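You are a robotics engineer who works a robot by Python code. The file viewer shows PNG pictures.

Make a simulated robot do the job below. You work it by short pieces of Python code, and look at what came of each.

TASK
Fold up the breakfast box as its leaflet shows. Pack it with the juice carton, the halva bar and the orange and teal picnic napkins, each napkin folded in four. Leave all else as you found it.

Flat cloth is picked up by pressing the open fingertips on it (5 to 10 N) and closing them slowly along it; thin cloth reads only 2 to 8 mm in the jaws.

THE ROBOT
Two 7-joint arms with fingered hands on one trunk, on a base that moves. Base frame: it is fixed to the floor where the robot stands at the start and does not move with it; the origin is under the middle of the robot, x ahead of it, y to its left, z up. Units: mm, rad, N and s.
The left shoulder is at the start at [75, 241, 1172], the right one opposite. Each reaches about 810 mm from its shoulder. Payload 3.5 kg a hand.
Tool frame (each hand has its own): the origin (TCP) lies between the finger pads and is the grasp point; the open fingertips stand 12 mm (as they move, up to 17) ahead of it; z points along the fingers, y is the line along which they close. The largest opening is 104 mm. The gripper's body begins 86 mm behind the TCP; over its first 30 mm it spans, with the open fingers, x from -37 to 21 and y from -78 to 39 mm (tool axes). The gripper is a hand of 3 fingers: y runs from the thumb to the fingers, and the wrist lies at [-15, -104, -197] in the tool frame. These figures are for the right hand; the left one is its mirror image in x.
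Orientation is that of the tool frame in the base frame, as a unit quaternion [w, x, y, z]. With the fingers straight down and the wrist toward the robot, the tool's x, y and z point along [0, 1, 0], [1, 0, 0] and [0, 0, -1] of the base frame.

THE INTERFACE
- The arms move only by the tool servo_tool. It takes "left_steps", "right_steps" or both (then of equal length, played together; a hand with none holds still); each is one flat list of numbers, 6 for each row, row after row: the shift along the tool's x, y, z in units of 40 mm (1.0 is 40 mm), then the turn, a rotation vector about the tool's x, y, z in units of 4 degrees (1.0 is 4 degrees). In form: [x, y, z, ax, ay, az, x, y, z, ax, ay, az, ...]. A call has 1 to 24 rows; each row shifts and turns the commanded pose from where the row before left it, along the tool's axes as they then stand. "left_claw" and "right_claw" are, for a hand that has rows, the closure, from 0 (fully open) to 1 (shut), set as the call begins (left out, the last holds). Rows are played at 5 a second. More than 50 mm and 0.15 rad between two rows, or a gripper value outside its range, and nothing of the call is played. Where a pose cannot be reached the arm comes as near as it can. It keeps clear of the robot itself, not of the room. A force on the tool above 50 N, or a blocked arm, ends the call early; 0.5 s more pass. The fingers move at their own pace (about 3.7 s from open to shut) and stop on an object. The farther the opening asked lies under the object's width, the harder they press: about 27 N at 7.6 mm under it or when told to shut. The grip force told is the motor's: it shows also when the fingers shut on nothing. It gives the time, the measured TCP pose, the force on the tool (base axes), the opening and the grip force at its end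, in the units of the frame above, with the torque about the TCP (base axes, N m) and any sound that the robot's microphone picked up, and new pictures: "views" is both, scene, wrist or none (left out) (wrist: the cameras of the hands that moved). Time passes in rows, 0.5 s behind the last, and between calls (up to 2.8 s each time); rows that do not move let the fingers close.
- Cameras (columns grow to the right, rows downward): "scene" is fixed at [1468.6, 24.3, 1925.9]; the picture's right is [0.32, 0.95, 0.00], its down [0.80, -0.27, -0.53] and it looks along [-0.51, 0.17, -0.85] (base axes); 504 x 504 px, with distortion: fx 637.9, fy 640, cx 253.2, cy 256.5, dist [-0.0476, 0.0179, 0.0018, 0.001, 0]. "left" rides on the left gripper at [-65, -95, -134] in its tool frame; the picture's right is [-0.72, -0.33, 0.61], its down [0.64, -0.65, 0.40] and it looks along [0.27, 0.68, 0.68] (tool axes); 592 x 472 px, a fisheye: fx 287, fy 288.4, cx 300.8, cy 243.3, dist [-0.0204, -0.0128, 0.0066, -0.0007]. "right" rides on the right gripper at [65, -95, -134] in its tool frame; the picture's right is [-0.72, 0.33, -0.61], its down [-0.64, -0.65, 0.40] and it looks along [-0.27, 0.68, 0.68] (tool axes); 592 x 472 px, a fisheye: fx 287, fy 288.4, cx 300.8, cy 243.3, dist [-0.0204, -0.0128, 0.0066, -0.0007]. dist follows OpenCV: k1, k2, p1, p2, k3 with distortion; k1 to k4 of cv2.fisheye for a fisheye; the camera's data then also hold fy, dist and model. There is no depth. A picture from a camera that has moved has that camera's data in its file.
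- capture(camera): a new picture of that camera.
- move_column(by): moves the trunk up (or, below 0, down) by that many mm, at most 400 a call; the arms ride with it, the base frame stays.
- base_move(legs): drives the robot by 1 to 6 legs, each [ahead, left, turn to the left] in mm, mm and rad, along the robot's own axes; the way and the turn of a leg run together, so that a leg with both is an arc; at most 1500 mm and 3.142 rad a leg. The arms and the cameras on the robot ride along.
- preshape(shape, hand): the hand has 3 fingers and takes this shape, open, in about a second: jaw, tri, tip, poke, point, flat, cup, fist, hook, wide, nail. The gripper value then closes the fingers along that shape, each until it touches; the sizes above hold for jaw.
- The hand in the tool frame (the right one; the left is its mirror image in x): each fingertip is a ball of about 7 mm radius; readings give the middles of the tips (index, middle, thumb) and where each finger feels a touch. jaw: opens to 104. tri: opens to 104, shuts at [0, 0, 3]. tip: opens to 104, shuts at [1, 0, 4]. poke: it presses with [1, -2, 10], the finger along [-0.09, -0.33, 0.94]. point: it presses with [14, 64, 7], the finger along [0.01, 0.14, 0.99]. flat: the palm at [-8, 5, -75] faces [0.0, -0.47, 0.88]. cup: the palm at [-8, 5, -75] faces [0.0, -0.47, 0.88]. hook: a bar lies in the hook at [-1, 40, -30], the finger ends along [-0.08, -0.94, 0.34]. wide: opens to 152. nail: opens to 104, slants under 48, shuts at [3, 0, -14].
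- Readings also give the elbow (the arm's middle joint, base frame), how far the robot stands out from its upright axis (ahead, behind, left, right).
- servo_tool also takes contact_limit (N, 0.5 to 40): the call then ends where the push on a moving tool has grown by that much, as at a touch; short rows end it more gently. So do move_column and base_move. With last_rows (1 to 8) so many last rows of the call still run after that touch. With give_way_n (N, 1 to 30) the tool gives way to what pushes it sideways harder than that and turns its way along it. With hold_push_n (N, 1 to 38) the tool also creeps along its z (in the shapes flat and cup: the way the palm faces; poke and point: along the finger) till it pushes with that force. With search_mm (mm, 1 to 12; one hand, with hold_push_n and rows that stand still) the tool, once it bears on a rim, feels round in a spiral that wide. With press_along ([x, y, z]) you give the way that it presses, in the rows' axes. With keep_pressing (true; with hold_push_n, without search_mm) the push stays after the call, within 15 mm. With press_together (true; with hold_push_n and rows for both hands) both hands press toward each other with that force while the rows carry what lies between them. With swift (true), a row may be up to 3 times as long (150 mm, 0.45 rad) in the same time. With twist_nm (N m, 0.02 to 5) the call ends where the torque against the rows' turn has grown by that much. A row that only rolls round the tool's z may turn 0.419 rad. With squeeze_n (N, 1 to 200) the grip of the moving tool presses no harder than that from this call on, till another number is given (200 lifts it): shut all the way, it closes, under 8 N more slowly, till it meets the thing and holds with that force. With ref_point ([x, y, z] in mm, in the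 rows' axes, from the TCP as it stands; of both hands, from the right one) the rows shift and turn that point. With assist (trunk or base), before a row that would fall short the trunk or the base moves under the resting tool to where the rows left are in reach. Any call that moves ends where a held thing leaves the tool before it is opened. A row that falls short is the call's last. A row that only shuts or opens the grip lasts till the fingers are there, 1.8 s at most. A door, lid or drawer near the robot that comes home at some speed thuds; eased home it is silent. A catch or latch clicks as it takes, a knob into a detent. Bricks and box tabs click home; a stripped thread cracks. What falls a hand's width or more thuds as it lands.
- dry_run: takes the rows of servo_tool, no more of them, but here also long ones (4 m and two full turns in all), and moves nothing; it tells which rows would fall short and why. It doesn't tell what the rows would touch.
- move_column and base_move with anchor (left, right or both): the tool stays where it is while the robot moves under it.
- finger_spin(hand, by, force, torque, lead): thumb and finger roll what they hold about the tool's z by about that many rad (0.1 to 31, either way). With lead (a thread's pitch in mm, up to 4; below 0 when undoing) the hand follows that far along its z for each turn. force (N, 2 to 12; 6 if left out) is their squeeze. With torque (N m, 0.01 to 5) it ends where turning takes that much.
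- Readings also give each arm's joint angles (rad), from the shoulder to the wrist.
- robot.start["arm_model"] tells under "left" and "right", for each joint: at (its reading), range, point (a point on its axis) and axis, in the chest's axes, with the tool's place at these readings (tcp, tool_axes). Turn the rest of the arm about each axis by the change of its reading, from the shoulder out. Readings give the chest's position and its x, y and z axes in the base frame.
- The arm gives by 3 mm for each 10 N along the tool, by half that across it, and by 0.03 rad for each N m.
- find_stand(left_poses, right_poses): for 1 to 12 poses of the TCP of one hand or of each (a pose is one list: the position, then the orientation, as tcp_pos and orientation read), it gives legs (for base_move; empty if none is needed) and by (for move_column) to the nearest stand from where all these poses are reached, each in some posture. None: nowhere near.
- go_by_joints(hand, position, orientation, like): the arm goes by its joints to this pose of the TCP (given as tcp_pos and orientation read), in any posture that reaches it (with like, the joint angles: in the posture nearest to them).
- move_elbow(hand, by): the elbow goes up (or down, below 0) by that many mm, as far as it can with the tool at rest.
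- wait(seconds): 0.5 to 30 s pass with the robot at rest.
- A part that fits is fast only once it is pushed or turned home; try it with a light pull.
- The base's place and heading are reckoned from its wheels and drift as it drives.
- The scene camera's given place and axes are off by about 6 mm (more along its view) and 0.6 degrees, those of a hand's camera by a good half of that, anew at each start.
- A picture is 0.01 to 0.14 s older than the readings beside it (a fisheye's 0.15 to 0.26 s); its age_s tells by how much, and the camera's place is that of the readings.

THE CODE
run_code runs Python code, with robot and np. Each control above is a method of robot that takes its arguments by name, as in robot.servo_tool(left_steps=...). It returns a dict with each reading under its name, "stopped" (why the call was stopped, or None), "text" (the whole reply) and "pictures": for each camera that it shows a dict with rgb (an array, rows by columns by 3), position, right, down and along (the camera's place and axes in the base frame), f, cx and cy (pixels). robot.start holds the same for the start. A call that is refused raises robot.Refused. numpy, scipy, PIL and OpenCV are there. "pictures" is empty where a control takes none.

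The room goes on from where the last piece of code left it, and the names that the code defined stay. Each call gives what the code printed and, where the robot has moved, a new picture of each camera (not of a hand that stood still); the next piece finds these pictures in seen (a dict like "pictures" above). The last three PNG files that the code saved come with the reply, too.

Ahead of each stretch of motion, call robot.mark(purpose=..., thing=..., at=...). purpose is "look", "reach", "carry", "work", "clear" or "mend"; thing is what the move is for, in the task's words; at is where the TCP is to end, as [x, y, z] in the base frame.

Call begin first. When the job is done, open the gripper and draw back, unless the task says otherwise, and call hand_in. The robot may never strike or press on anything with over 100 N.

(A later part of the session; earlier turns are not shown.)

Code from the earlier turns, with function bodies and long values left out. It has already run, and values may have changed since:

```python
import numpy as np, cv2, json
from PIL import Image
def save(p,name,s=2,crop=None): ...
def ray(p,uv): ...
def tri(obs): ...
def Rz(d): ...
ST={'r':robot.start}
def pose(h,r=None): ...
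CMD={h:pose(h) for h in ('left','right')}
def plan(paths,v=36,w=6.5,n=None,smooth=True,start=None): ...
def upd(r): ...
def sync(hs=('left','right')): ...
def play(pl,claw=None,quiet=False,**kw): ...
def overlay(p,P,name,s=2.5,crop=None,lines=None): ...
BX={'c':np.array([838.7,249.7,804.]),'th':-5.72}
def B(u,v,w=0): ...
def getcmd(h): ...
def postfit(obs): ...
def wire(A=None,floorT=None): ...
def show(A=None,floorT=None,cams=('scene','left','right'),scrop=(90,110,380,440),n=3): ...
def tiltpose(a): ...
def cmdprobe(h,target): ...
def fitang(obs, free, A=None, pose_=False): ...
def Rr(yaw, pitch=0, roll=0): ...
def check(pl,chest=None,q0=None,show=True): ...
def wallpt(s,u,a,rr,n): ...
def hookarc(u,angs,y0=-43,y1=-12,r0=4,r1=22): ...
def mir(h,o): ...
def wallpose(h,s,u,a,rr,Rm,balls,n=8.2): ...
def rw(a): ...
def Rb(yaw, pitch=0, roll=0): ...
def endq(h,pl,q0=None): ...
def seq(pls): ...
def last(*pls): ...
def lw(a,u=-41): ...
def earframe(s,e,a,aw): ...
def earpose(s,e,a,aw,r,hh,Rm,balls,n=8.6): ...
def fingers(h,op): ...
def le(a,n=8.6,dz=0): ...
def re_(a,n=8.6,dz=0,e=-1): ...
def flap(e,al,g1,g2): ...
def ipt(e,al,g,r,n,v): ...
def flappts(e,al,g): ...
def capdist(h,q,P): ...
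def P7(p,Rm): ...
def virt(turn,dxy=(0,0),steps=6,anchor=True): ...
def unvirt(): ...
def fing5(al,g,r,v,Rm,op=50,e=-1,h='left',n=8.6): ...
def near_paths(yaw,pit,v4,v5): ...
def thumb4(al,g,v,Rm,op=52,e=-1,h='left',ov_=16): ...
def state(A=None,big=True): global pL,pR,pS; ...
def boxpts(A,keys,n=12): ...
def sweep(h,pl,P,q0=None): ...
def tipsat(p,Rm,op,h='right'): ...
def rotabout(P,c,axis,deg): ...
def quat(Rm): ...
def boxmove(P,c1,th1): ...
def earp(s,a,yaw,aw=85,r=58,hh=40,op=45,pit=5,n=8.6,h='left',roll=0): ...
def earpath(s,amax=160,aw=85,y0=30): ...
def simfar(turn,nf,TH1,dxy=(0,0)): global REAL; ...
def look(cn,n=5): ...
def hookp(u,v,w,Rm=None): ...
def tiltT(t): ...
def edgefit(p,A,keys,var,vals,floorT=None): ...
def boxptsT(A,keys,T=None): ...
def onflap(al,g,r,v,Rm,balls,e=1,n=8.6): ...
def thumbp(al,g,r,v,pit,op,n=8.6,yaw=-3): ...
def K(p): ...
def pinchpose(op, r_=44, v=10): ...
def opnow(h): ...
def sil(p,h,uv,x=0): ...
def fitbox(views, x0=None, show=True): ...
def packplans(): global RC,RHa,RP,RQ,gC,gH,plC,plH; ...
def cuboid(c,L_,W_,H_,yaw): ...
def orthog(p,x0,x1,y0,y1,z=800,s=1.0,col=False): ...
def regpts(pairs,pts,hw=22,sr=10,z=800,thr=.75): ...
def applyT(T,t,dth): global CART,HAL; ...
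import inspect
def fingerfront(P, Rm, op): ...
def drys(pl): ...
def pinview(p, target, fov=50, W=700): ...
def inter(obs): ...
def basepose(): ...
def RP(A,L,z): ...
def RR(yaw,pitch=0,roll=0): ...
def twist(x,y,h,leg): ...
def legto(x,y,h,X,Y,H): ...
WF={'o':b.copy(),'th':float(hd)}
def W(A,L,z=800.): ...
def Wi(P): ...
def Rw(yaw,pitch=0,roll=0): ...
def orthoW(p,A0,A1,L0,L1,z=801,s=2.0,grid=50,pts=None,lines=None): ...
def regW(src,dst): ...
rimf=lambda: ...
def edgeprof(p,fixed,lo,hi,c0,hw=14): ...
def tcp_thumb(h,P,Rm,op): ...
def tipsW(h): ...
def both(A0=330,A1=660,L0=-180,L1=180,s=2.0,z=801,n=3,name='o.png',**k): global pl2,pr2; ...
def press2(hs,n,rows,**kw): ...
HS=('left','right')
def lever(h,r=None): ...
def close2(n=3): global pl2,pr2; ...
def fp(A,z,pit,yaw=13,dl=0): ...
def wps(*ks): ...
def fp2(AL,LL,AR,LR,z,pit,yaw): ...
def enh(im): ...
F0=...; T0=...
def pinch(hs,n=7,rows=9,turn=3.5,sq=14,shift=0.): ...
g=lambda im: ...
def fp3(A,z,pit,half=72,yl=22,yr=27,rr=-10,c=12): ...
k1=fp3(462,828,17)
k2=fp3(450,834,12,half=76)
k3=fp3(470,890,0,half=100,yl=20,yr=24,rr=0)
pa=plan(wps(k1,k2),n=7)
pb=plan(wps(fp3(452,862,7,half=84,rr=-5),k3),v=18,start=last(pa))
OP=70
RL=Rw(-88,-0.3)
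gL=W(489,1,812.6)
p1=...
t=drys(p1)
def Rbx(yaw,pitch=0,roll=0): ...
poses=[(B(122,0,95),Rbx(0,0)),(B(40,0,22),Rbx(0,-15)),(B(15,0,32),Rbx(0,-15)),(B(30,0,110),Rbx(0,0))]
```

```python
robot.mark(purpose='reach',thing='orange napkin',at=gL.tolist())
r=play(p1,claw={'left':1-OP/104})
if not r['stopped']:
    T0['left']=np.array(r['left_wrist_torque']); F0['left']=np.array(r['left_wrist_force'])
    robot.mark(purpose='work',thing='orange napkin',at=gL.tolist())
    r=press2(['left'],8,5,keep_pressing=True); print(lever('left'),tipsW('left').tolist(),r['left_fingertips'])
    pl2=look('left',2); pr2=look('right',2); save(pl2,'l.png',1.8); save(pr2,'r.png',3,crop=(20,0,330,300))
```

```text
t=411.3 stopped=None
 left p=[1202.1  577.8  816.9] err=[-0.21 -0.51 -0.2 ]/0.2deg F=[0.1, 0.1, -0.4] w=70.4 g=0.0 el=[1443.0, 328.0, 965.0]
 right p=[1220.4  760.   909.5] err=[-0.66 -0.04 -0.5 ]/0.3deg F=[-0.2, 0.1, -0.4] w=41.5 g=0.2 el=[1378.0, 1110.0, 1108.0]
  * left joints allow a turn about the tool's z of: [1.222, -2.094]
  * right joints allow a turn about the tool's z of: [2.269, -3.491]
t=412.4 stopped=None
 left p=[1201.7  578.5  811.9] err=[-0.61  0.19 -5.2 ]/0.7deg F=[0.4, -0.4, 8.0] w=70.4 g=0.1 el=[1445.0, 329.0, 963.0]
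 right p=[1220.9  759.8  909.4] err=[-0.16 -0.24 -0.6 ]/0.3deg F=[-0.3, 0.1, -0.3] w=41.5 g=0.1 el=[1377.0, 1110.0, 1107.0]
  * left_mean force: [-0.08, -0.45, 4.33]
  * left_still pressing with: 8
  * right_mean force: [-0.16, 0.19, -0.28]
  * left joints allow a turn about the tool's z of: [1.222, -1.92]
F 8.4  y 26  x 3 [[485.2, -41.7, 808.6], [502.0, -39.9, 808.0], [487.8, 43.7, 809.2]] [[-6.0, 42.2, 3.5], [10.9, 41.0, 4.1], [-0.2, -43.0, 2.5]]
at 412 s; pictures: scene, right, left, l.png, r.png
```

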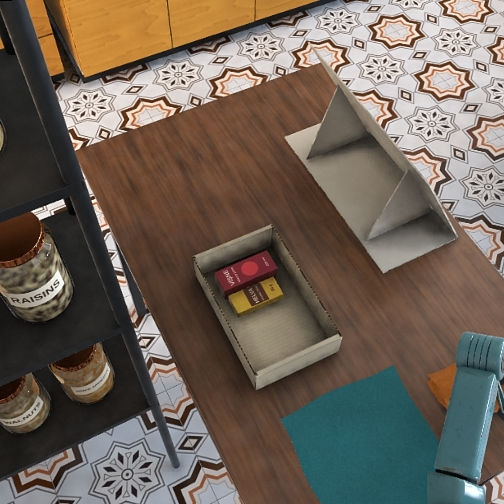

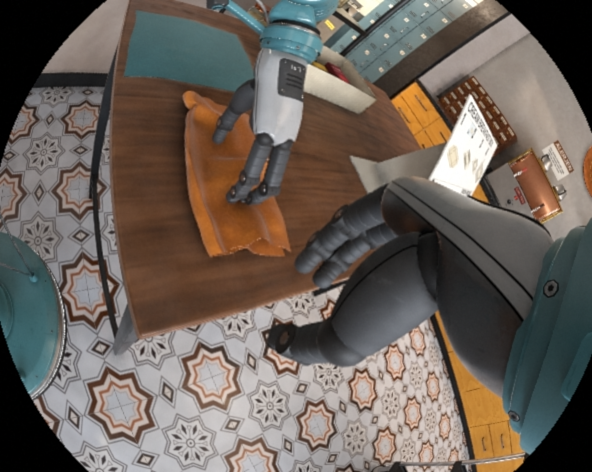

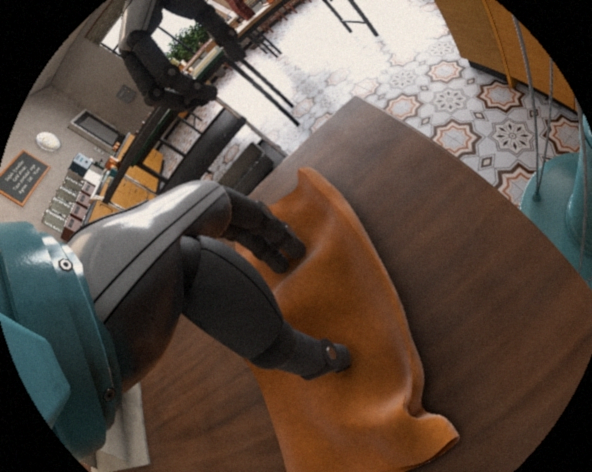

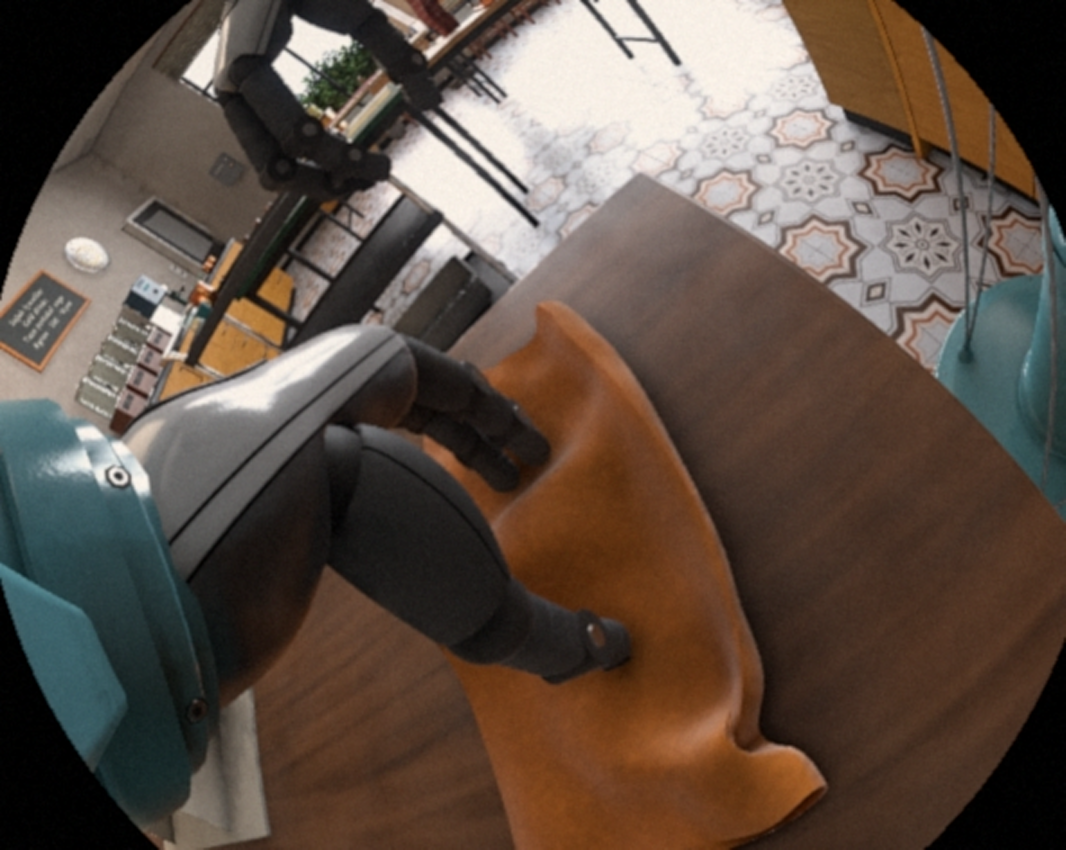

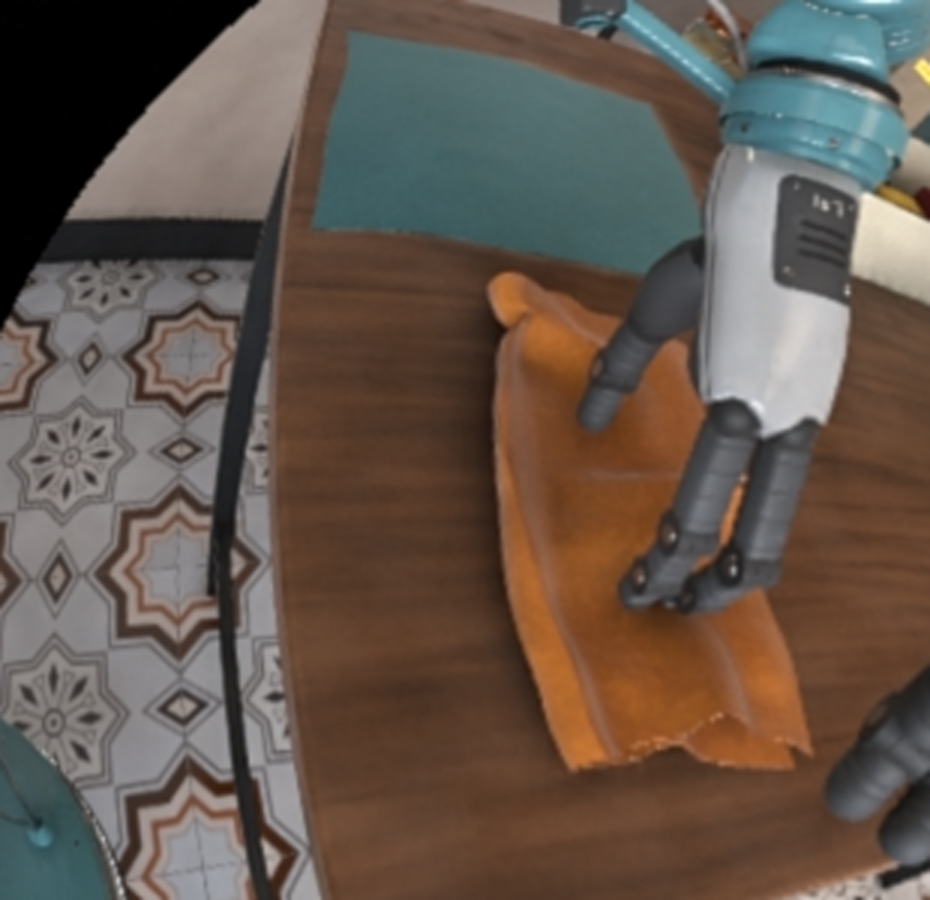

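```python
r=pinch(['left'],8,14,0.6)
pl2=look('left',2); pr2=look('right',2); save(pl2,'l.png',1.8); save(pr2,'r.png',3,crop=(20,0,330,300))
```

```text
t=419.1 stopped=None
 left p=[1201.8  578.8  813.1] err=[-0.51  0.49 -4.  ]/0.2deg F=[-0.3, -0.7, 8.9] w=0.0 g=14.4 el=[1443.0, 330.0, 965.0]
 right p=[1220.8  759.8  909.6] err=[-0.26 -0.24 -0.4 ]/0.3deg F=[-0.2, 0.0, -0.3] w=41.5 g=0.1 el=[1377.0, 1110.0, 1107.0]
  * left joints allow a turn about the tool's z of: [1.222, -2.094]
left F 9.3  y -2  x -5 [[484.3, -3.2, 808.7], [502.2, 0.1, 809.2], [489.4, 10.8, 809.7]] [[-5.3, 3.5, 4.4], [12.7, 0.8, 3.9], [0.3, -10.3, 3.5]]
at 419 s; pictures: scene, left, l.png, r.png
```

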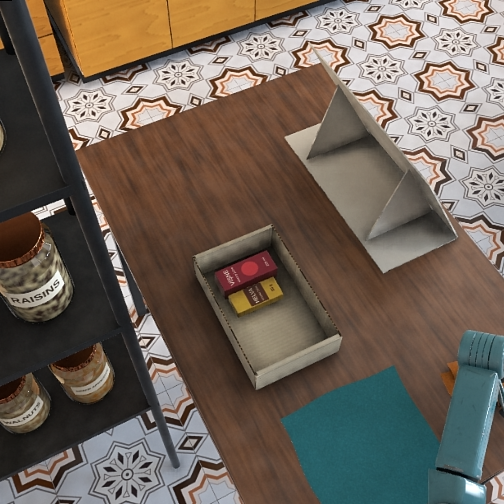

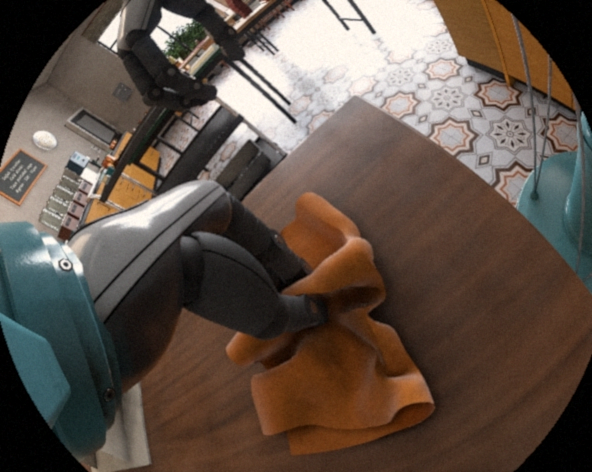

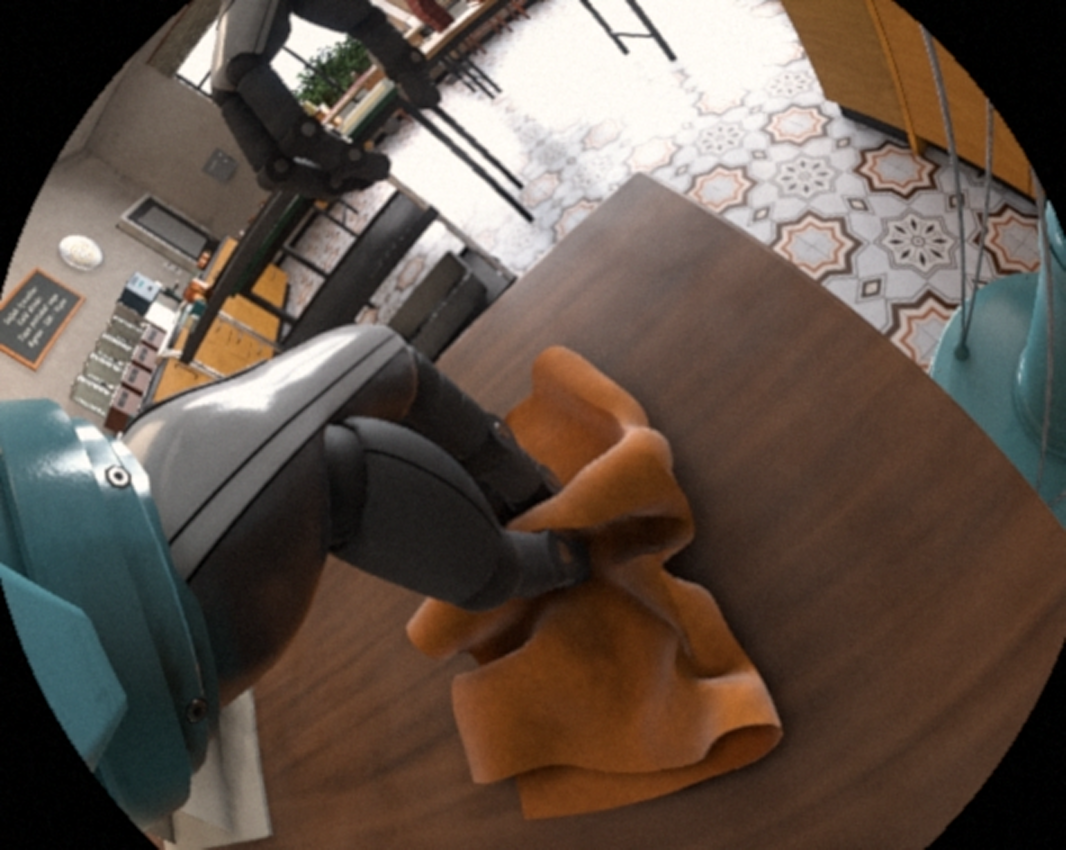

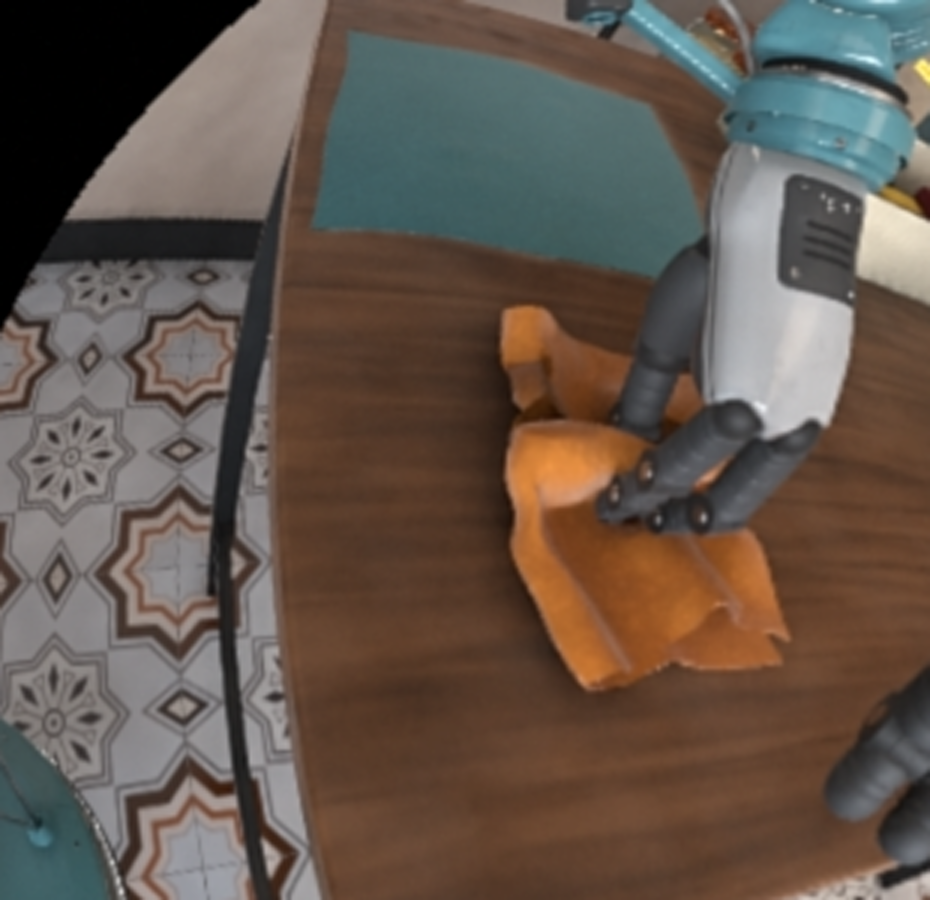

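```python
getcmd('left'); print(Wi(CMD['left'][0]))
up=W(489,1,925)
p1=plan({'left':[(up,Rw(-88,0))]},v=16)
seq([p1])
robot.mark(purpose='work',thing='orange napkin',at=up.tolist())
r=play(p1); print(r['left_fingertips'])
pl2=look('left',2); pr2=look('right',2); save(pl2,'l.png',1.8); save(pr2,'r.png',3,crop=(20,0,400,300))
```

```text
[488.85   1.47 808.35]
left n 9 err 0.0 {'stand': (245, 'fore', 3), 'shelf': (529, 'fore', 8), 'table': (110, 'up', 0)} el [1412.83  323.33 1003.11] q [1.05, 0.21, -0.76, 1.59, 1.19, -1.55, -0.56] margin 0.46
 arms apart (66, 'fing', 'fing', 6)
t=421.4 stopped=None
 left p=[1202.8  578.2  925.6] err=[ 0.49 -0.11  0.6 ]/0.4deg F=[-0.1, -0.1, -0.4] w=0.0 g=14.0 el=[1413.0, 322.0, 1002.0]
 right p=[1220.5  759.7  909.6] err=[-0.56 -0.34 -0.4 ]/0.3deg F=[-0.2, 0.3, -0.4] w=41.5 g=0.0 el=[1377.0, 1110.0, 1107.0]
  * left joints allow a turn about the tool's z of: [1.745, -1.745]
[[-5.3, 3.5, 4.4], [12.7, 0.8, 3.9], [0.3, -10.3, 3.5]]
at 422 s; pictures: scene, left, l.png, r.png
```

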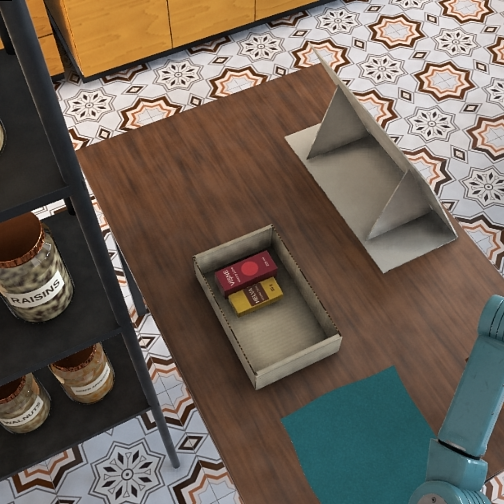

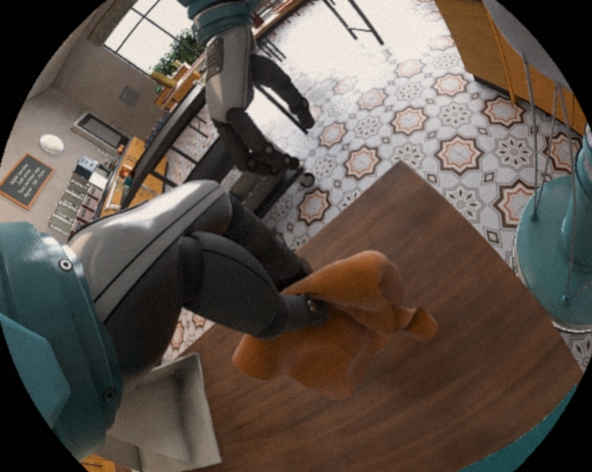

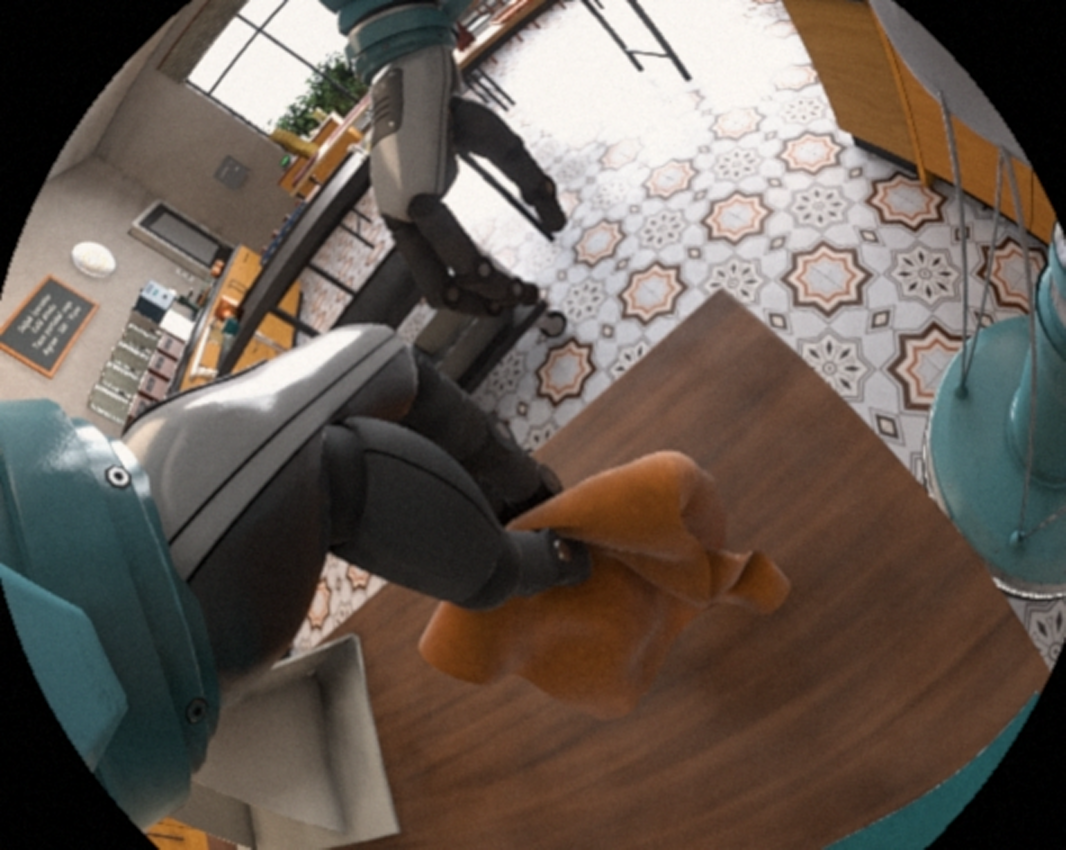

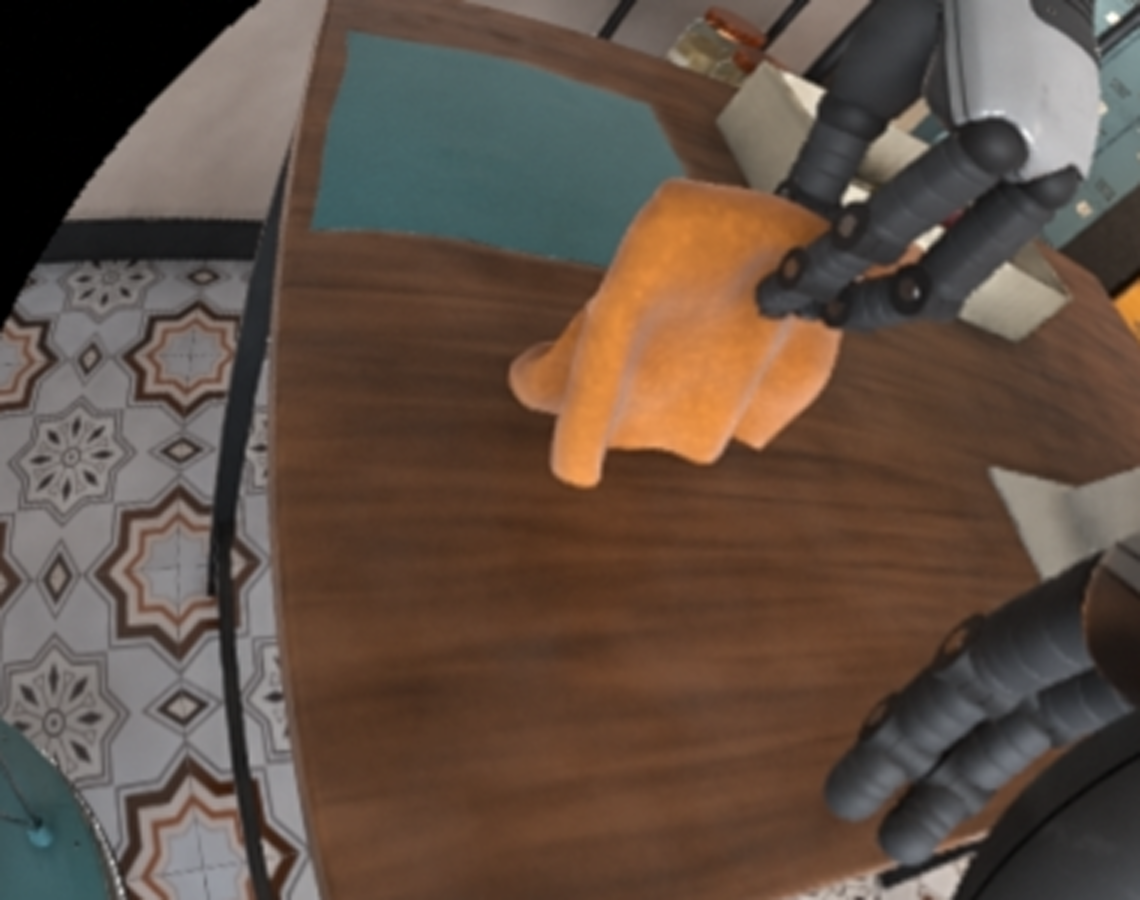

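```python
REAL=ST['r']; CMDreal=dict(CMD); BX0={'c':BX['c'].copy(),'th':BX['th']}
def virt2(Pb,hd):
    # pretend the base stands at Pb with heading hd (arms ride along)
    b,h0=basepose(); T=Rz(hd-h0); r=dict(REAL); Pb=np.r_[Pb[:2],0.]
    r['chest position']=(Pb+T@(np.array(REAL['chest position'])-b)).tolist(); r['chest axes']=(np.array(REAL['chest axes'])@T.T).tolist()
    r['robot x, y, heading']=[Pb[0],Pb[1],np.radians(hd)]; ST['r']=r
    for h in HS: CMD[h]=(Pb+T@(CMDreal[h][0]-b),T@CMDreal[h][1])
def layplans(v0=10,w0=0):
    c=CMD['left'][0]; e=B(70,v0,190)
    pa=plan({'left':[((c+e)/2*[1,1,0]+[0,0,985],Rbx(-42,0)),(e,Rbx(0,0))]},v=34)
    pb=plan({'left':[(B(74,v0,135+w0),Rbx(0,0)),(B(112,v0,100+w0),Rbx(0,-3)),(B(98,v0,74+w0),Rbx(0,-6)),(B(66,v0,42+w0),Rbx(0,-10)),(B(40,v0,25+w0),Rbx(0,-13))]},v=14,start=last(pa))
    pc=plan({'left':[(B(20,v0,38+w0),Rbx(0,-12)),(B(24,v0,110+w0),Rbx(0,0))]},v=14,start=last(pa,pb))
    return pa,pb,pc
for Ab,Lb,th in[(70,150,-25),(70,130,-30),(60,130,-35)]:
    virt2(W(Ab,Lb),WF['th']+th); print('---',Ab,Lb,th); seq(layplans()); unvirt()
```

```text
--- 70 150 -25
left n 20 err 0.0 {'stand': (125, 'fing', 12), 'shelf': (257, 'hand', 19), 'table': (140, 'up', 4)} el [1303.8   106.14 1032.69] q [0.8, 0.87, -0.18, 1.84, 0.62, -1.74, 0.65] margin 0.25
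 arms apart (73, 'fing', 'fing', 0)
left n 18 err 0.0 {'stand': (216, 'cam', 17), 'shelf': (236, 'wr', 17), 'table': (135, 'up', 13)} el [1299.38  145.31  997.92] q [0.77, 0.71, -0.3, 1.34, 0.58, -1.44, 0.5] margin 0.28
 arms apart (371, 'up', 'up', 17)
left n 9 err 0.0 {'stand': (207, 'cam', 3), 'shelf': (231, 'wr', 2), 'table': (144, 'up', 0)} el [1305.46  123.31 1010.84] q [0.75, 0.8, -0.25, 1.59, 0.52, -1.47, 0.59] margin 0.54
 arms apart (371, 'up', 'up', 8)
--- 70 130 -30
left n 21 err 0.0 {'stand': (118, 'fing', 13), 'shelf': (257, 'hand', 20), 'table': (136, 'up', 5)} el [1310.38  107.94 1039.73] q [0.54, 1.02, 0.08, 1.91, 0.72, -1.7, 0.66] margin 0.24
 arms apart (74, 'fing', 'fing', 0)
left n 18 err 0.0 {'stand': (216, 'cam', 17), 'shelf': (236, 'wr', 17), 'table': (138, 'up', 13)} el [1300.76  151.24  997.  ] q [0.57, 0.83, -0.11, 1.43, 0.64, -1.44, 0.48] margin 0.32
 arms apart (371, 'up', 'up', 17)
left n 9 err 0.0 {'stand': (207, 'cam', 3), 'shelf': (231, 'wr', 2), 'table': (143, 'up', 0)} el [1308.5   129.33 1012.46] q [0.53, 0.92, -0.02, 1.67, 0.59, -1.45, 0.57] margin 0.56
 arms apart (371, 'up', 'up', 8)
--- 60 130 -35
left n 23 err 0.0 {'stand': (121, 'fing', 14), 'shelf': (257, 'hand', 22), 'table': (133, 'up', 6)} el [1314.68  115.83 1039.32] q [0.31, 1.06, 0.34, 1.92, 0.74, -1.68, 0.63] margin 0.22
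 arms apart (74, 'fing', 'fing', 0)
left n 18 err 0.0 {'stand': (216, 'cam', 17), 'shelf': (236, 'wr', 17), 'table': (133, 'up', 9)} el [1302.48  158.87  996.76] q [0.42, 0.88, 0.07, 1.44, 0.65, -1.43, 0.45] margin 0.33
 arms apart (371, 'up', 'up', 17)
left n 9 err 0.0 {'stand': (207, 'cam', 3), 'shelf': (231, 'wr', 2), 'table': (142, 'up', 0)} el [1311.23  138.14 1011.31] q [0.35, 0.95, 0.2, 1.68, 0.61, -1.44, 0.54] margin 0.56
 arms apart (371, 'up', 'up', 8)
at 422 s; pictures: none, as the robot has not moved
```

```python
virt2(W(70,185),WF['th']-21); seq(layplans()); unvirt()
b,hd=basepose(); P=W(72,187)
leg=legto(b[0],b[1],np.radians(hd),P[0],P[1],np.radians(WF['th']-21.5)); print(leg)
if seq.good:
    robot.mark(purpose='carry',thing='orange napkin',at=B(70,10,190).tolist())
    r=upd(robot.base_move(legs=[leg])); print(r['stopped'],r['robot x, y, heading'],r['time_s'],r.get('heard')); sync()
    b,hd=basepose(); print(Wi(b),hd-WF['th'])
```

```text
left n 19 err 0.0 {'stand': (137, 'fing', 10), 'shelf': (257, 'hand', 18), 'table': (143, 'up', 3)} el [1297.59   99.69 1030.37] q [0.97, 0.7, -0.36, 1.76, 0.52, -1.76, 0.67] margin 0.24
 arms apart (74, 'fing', 'fing', 0)
left n 18 err 0.0 {'stand': (216, 'cam', 17), 'shelf': (236, 'wr', 17), 'table': (130, 'up', 10)} el [1297.25  135.78 1001.72] q [0.91, 0.56, -0.45, 1.23, 0.51, -1.44, 0.53] margin 0.25
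 arms apart (365, 'cam', 'hand', 8)
left n 9 err 0.0 {'stand': (207, 'cam', 3), 'shelf': (231, 'wr', 2), 'table': (147, 'wr', 0)} el [1301.65  113.57 1011.84] q [0.92, 0.64, -0.42, 1.5, 0.45, -1.48, 0.62] margin 0.53
 arms apart (371, 'up', 'up', 8)
[35.96103243594279, 198.107516803725, -0.3751472067401713]
None [1641.4, 465.7, 2.935] 424.4 None
[ 75.05 185.74   0.  ] -21.30156140134983
at 425 s; pictures: scene, right, left
```

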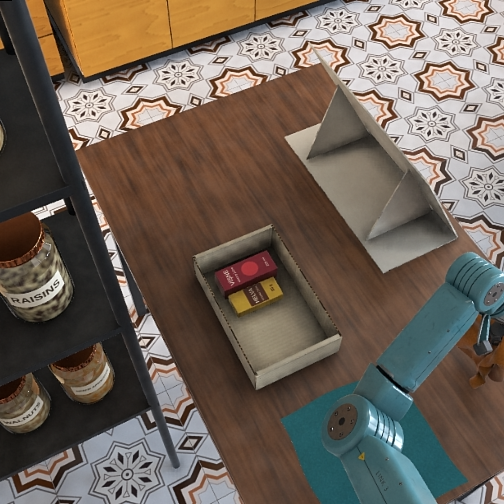

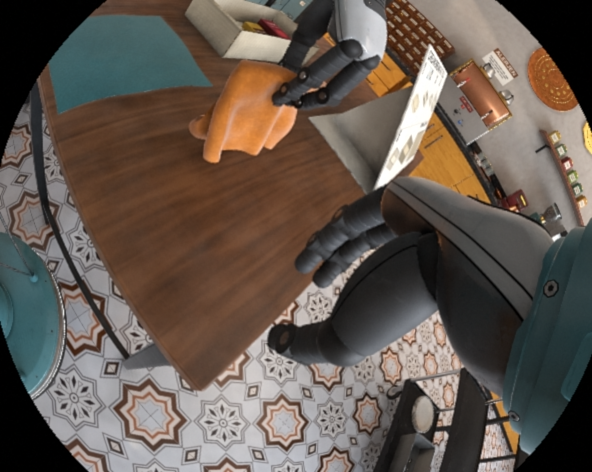

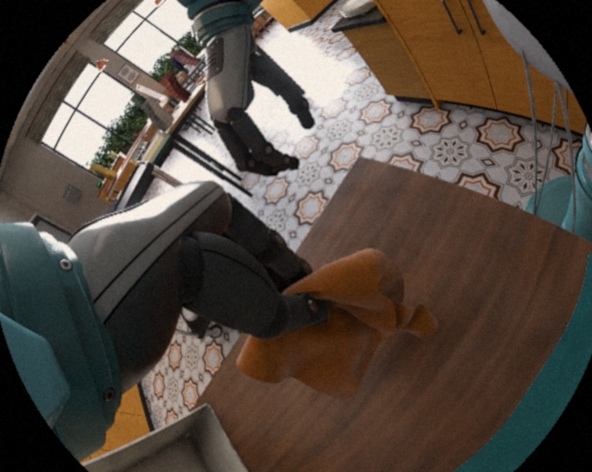

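```python
getcmd('left'); getcmd('right')
pl2=look('left',4); pr2=look('right',4); ps=look('scene',3)
save(pl2,'l.png',4.5,crop=(220,235,450,410)); save(pr2,'r.png',7,crop=(175,45,325,175))
Image.fromarray(orthoW(pr2,330,800,-200,450,s=1.7)).save('o.png')
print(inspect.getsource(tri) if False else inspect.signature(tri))
```

```text
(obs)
at 425 s; pictures: scene, l.png, r.png, o.png
```

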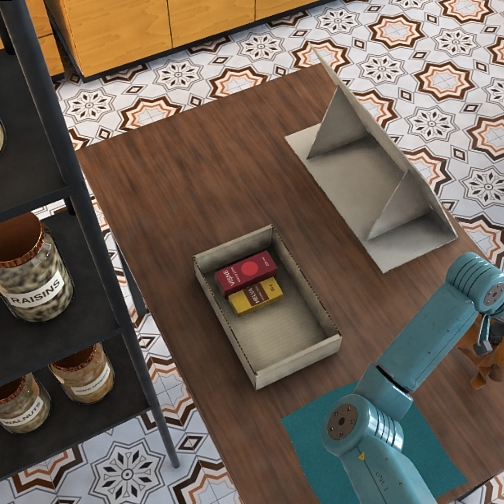

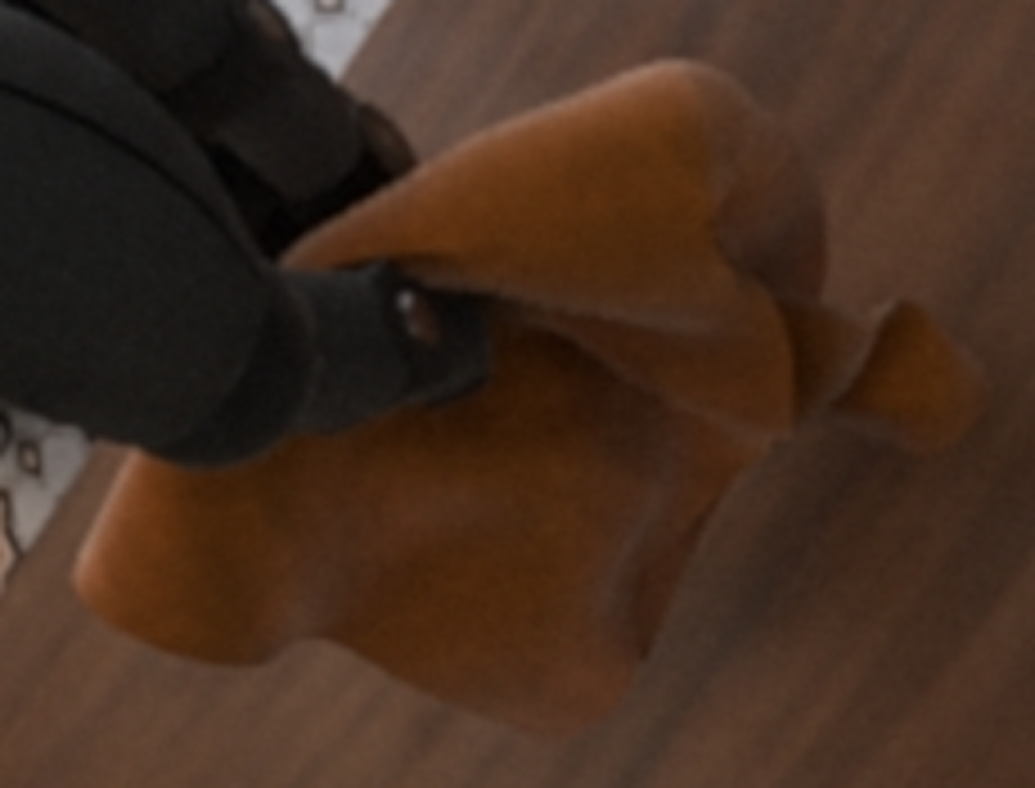

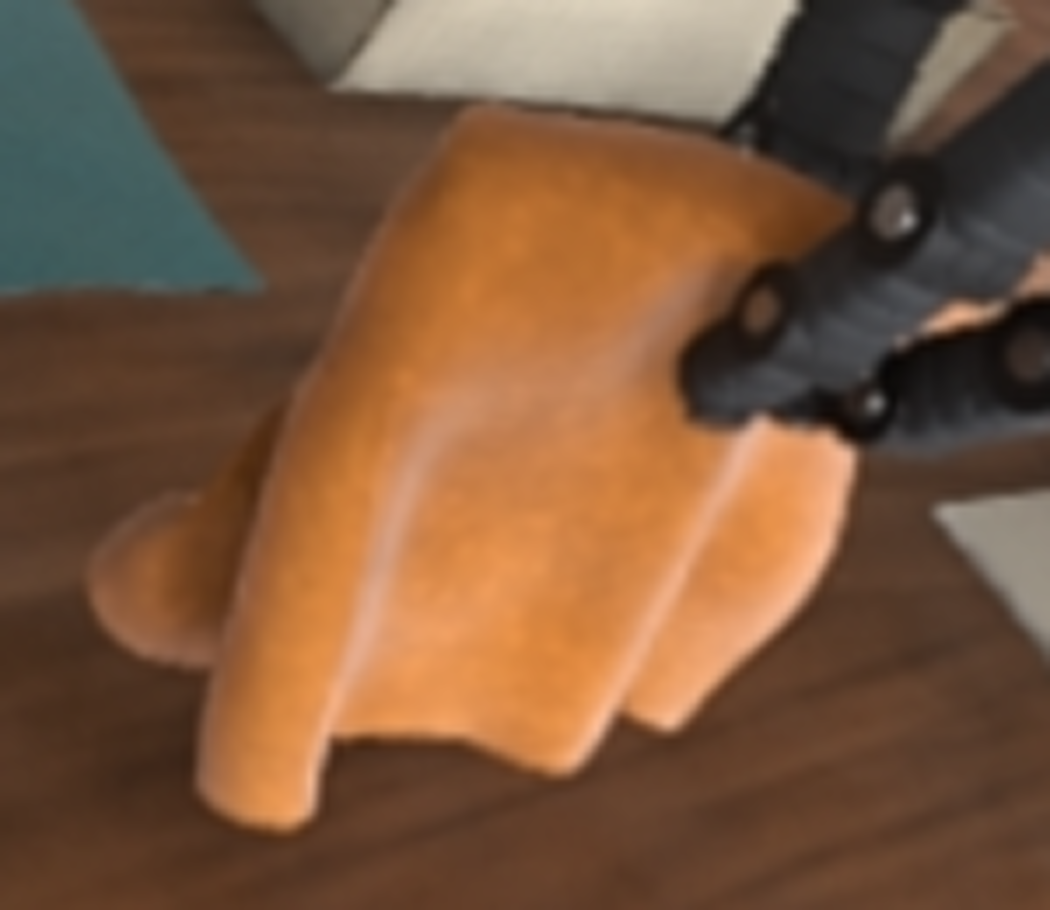

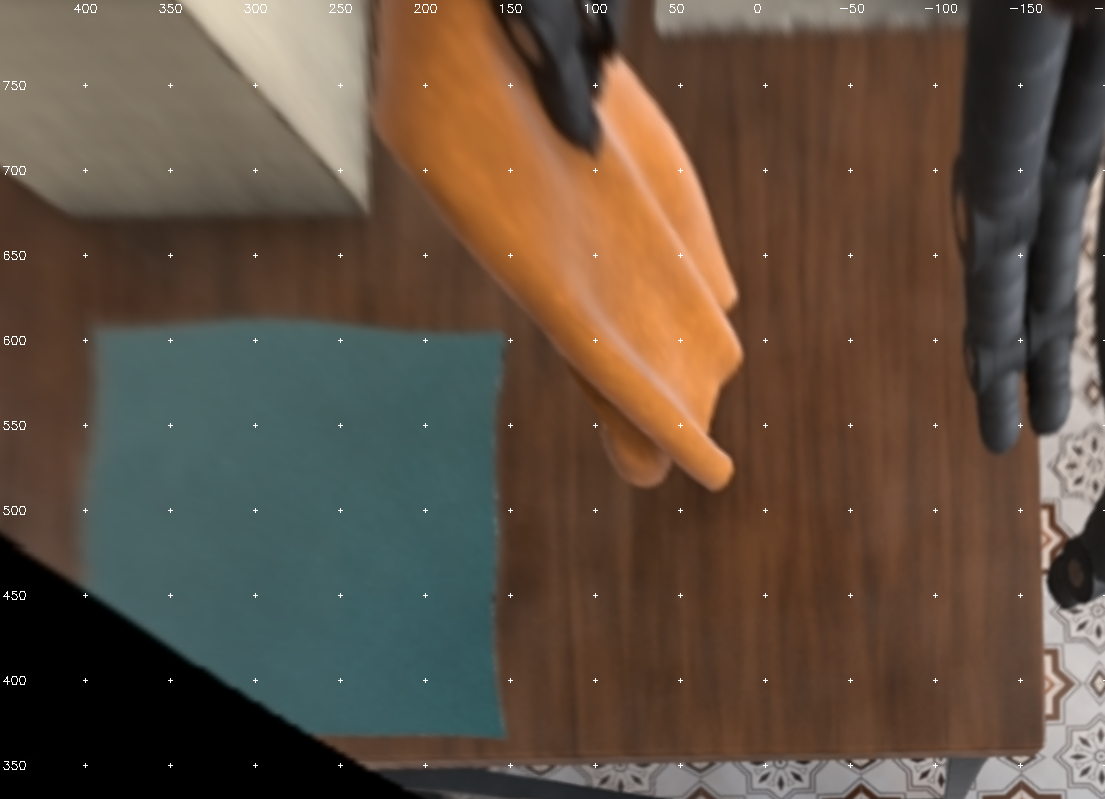

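```python
def tri2(obs):
    A=np.zeros((3,3));b=np.zeros(3);D=[]
    for p,uv in obs:
        d=np.array(ray(p,uv)).reshape(-1)[-3:]; d=d/np.linalg.norm(d); M=np.eye(3)-np.outer(d,d); A+=M; b+=M@np.array(p['position']); D.append(d)
    X=np.linalg.solve(A,b); return X,[round(float(np.linalg.norm(np.cross(d,X-p['position']))),1) for d,(p,uv) in zip(D,obs)]
p,Rm=pose('left')
for nm,a,b_ in [('flare',(430,324),(193.5,129)),('crest',(373,249),(243,60.5))]:
    X,e=tri2([(pl2,a),(pr2,b_)]); print(nm,(Rm.T@(X-p)).round(),e)
# finger-side points: intersect the right camera's rays with planes y=const in the tool frame
for nm,uv in [('spine end',(175+260/7,45+825/7)),('mid bottom',(175+400/7,45+735/7)),('corner1',(175+565/7,45+770/7)),('corner2',(175+670/7,45+728/7))]:
    d=np.array(ray(pr2,uv)).reshape(-1)[-3:]; o=Rm.T@(np.array(pr2['position'])-p); d=Rm.T@d
    print(nm,[(o+d*(y-o[1])/d[1]).round().tolist() for y in (0,15,30)])
for nm,uv in [('thumb-side corner',(220+560/4.5,235+735/4.5)),('far crest',(220+78/4.5,235+575/4.5))]:
    d=np.array(ray(pl2,uv)).reshape(-1)[-3:]; o=Rm.T@(np.array(pl2['position'])-p); d=Rm.T@d
    print(nm,[(o+d*(y-o[1])/d[1]).round().tolist() for y in (0,-20,-40)])
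save(ps,'s.png',10,crop=(440,310,504,400))
```

```text
flare [-43. -32.  94.] [0.3, 0.3]
crest [-51. -12. -14.] [1.5, 1.5]
spine end [[-18.0, 0.0, 114.0], [-31.0, 15.0, 95.0], [-44.0, 30.0, 75.0]]
mid bottom [[-5.0, 0.0, 90.0], [-19.0, 15.0, 72.0], [-33.0, 30.0, 55.0]]
corner1 [[31.0, 0.0, 95.0], [14.0, 15.0, 77.0], [-3.0, 30.0, 60.0]]
corner2 [[45.0, 0.0, 82.0], [26.0, 15.0, 65.0], [8.0, 30.0, 48.0]]
thumb-side corner [[158.0, 0.0, 293.0], [112.0, -20.0, 205.0], [66.0, -40.0, 117.0]]
far crest [[85.0, 0.0, 11.0], [54.0, -20.0, -20.0], [23.0, -40.0, -50.0]]
at 425 s; pictures: s.png
```

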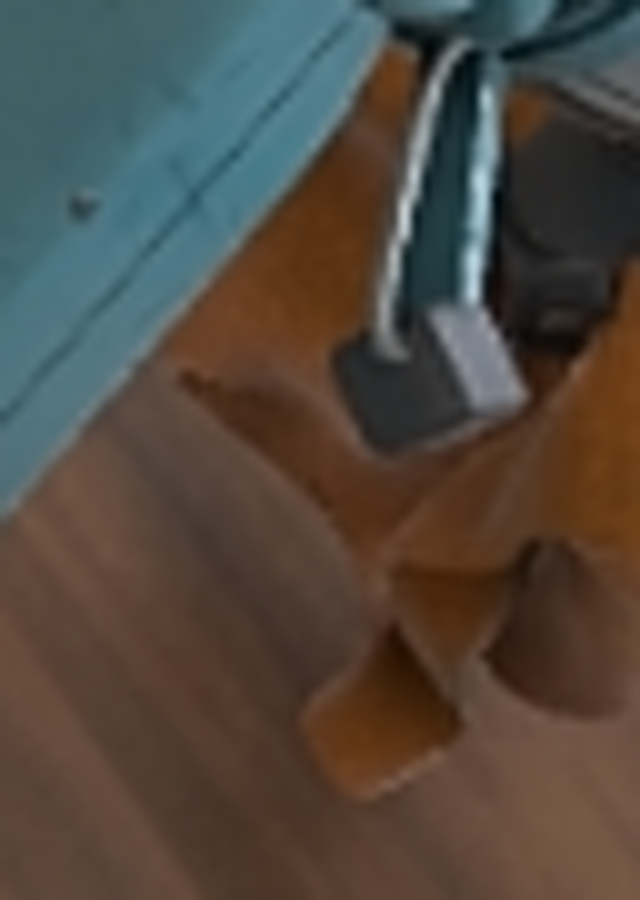

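```python
def layplans(v0=5,w0=0):
    c=CMD['left'][0]; e=B(74,v0,185)
    pa=plan({'left':[((c+e)/2*[1,1,0]+[0,0,982],Rbx(-48,0)),(e,Rbx(0,0))]},v=34)
    pb=plan({'left':[(B(84,v0,150+w0),Rbx(0,0)),(B(104,v0,120+w0),Rbx(0,-3)),(B(116,v0,98+w0),Rbx(0,-6)),(B(103,v0,75+w0),Rbx(0,-8)),(B(72,v0,45+w0),Rbx(0,-11)),(B(44,v0,26+w0),Rbx(0,-13))]},v=13,start=last(pa))
    return pa,pb
pa,pb=layplans(); seq([pa,pb]); t=drys({'left':pa['left']+pb['left']}); print(t['text'])
if seq.good and 'every row' in t['text']:
    robot.mark(purpose='carry',thing='orange napkin',at=B(44,5,26).tolist())
    r=play(pa)
    pl2=look('left',3); pr2=look('right',3); fitbox([pl2]); print(BX)
    overlay(pl2,None,'l.png',1.8,lines=[rimf()]); overlay(pr2,None,'r.png',4,crop=(130,0,380,170),lines=[rimf()])
```

```text
left n 19 err 0.0 {'stand': (142, 'fing', 9), 'shelf': (253, 'hand', 18), 'table': (144, 'up', 3)} el [1301.76   92.64 1026.96] q [0.93, 0.72, -0.35, 1.8, 0.53, -1.76, 0.68] margin 0.25
 arms apart (75, 'fing', 'fing', 0)
left n 18 err 0.0 {'stand': (221, 'cam', 17), 'shelf': (232, 'wr', 17), 'table': (132, 'up', 11)} el [1300.43  128.38  998.94] q [0.89, 0.59, -0.43, 1.28, 0.52, -1.45, 0.54] margin 0.26
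 arms apart (371, 'up', 'up', 0)
every row is in reach
left fingertips at the last pose, as now bent (base frame): [[975.0, 222.0, 824.0], [981.0, 206.0, 824.0], [989.0, 220.0, 827.0]]
t=429.6 stopped=None
 left p=[1008.3  222.1  987.3] err=[ 0.2  -1.26 -0.5 ]/0.3deg F=[-0.2, 0.0, -0.3] w=0.0 g=14.2 el=[1302.0, 92.0, 1027.0]
 right p=[1248.9  726.   909.6] err=[ 0.23 -0.6   0.23]/0.0deg F=[-0.1, 0.5, -0.2] w=41.5 g=0.0 el=[1522.0, 995.0, 1107.0]
  * left joints allow a turn about the tool's z of: [2.094, -2.094]
box [937.2 206.7   9.7] 33.3
{'c': array([936.06, 205.7 , 802.8 ]), 'th': 9.913436076286306}
at 430 s; pictures: scene, left, l.png, r.png
```

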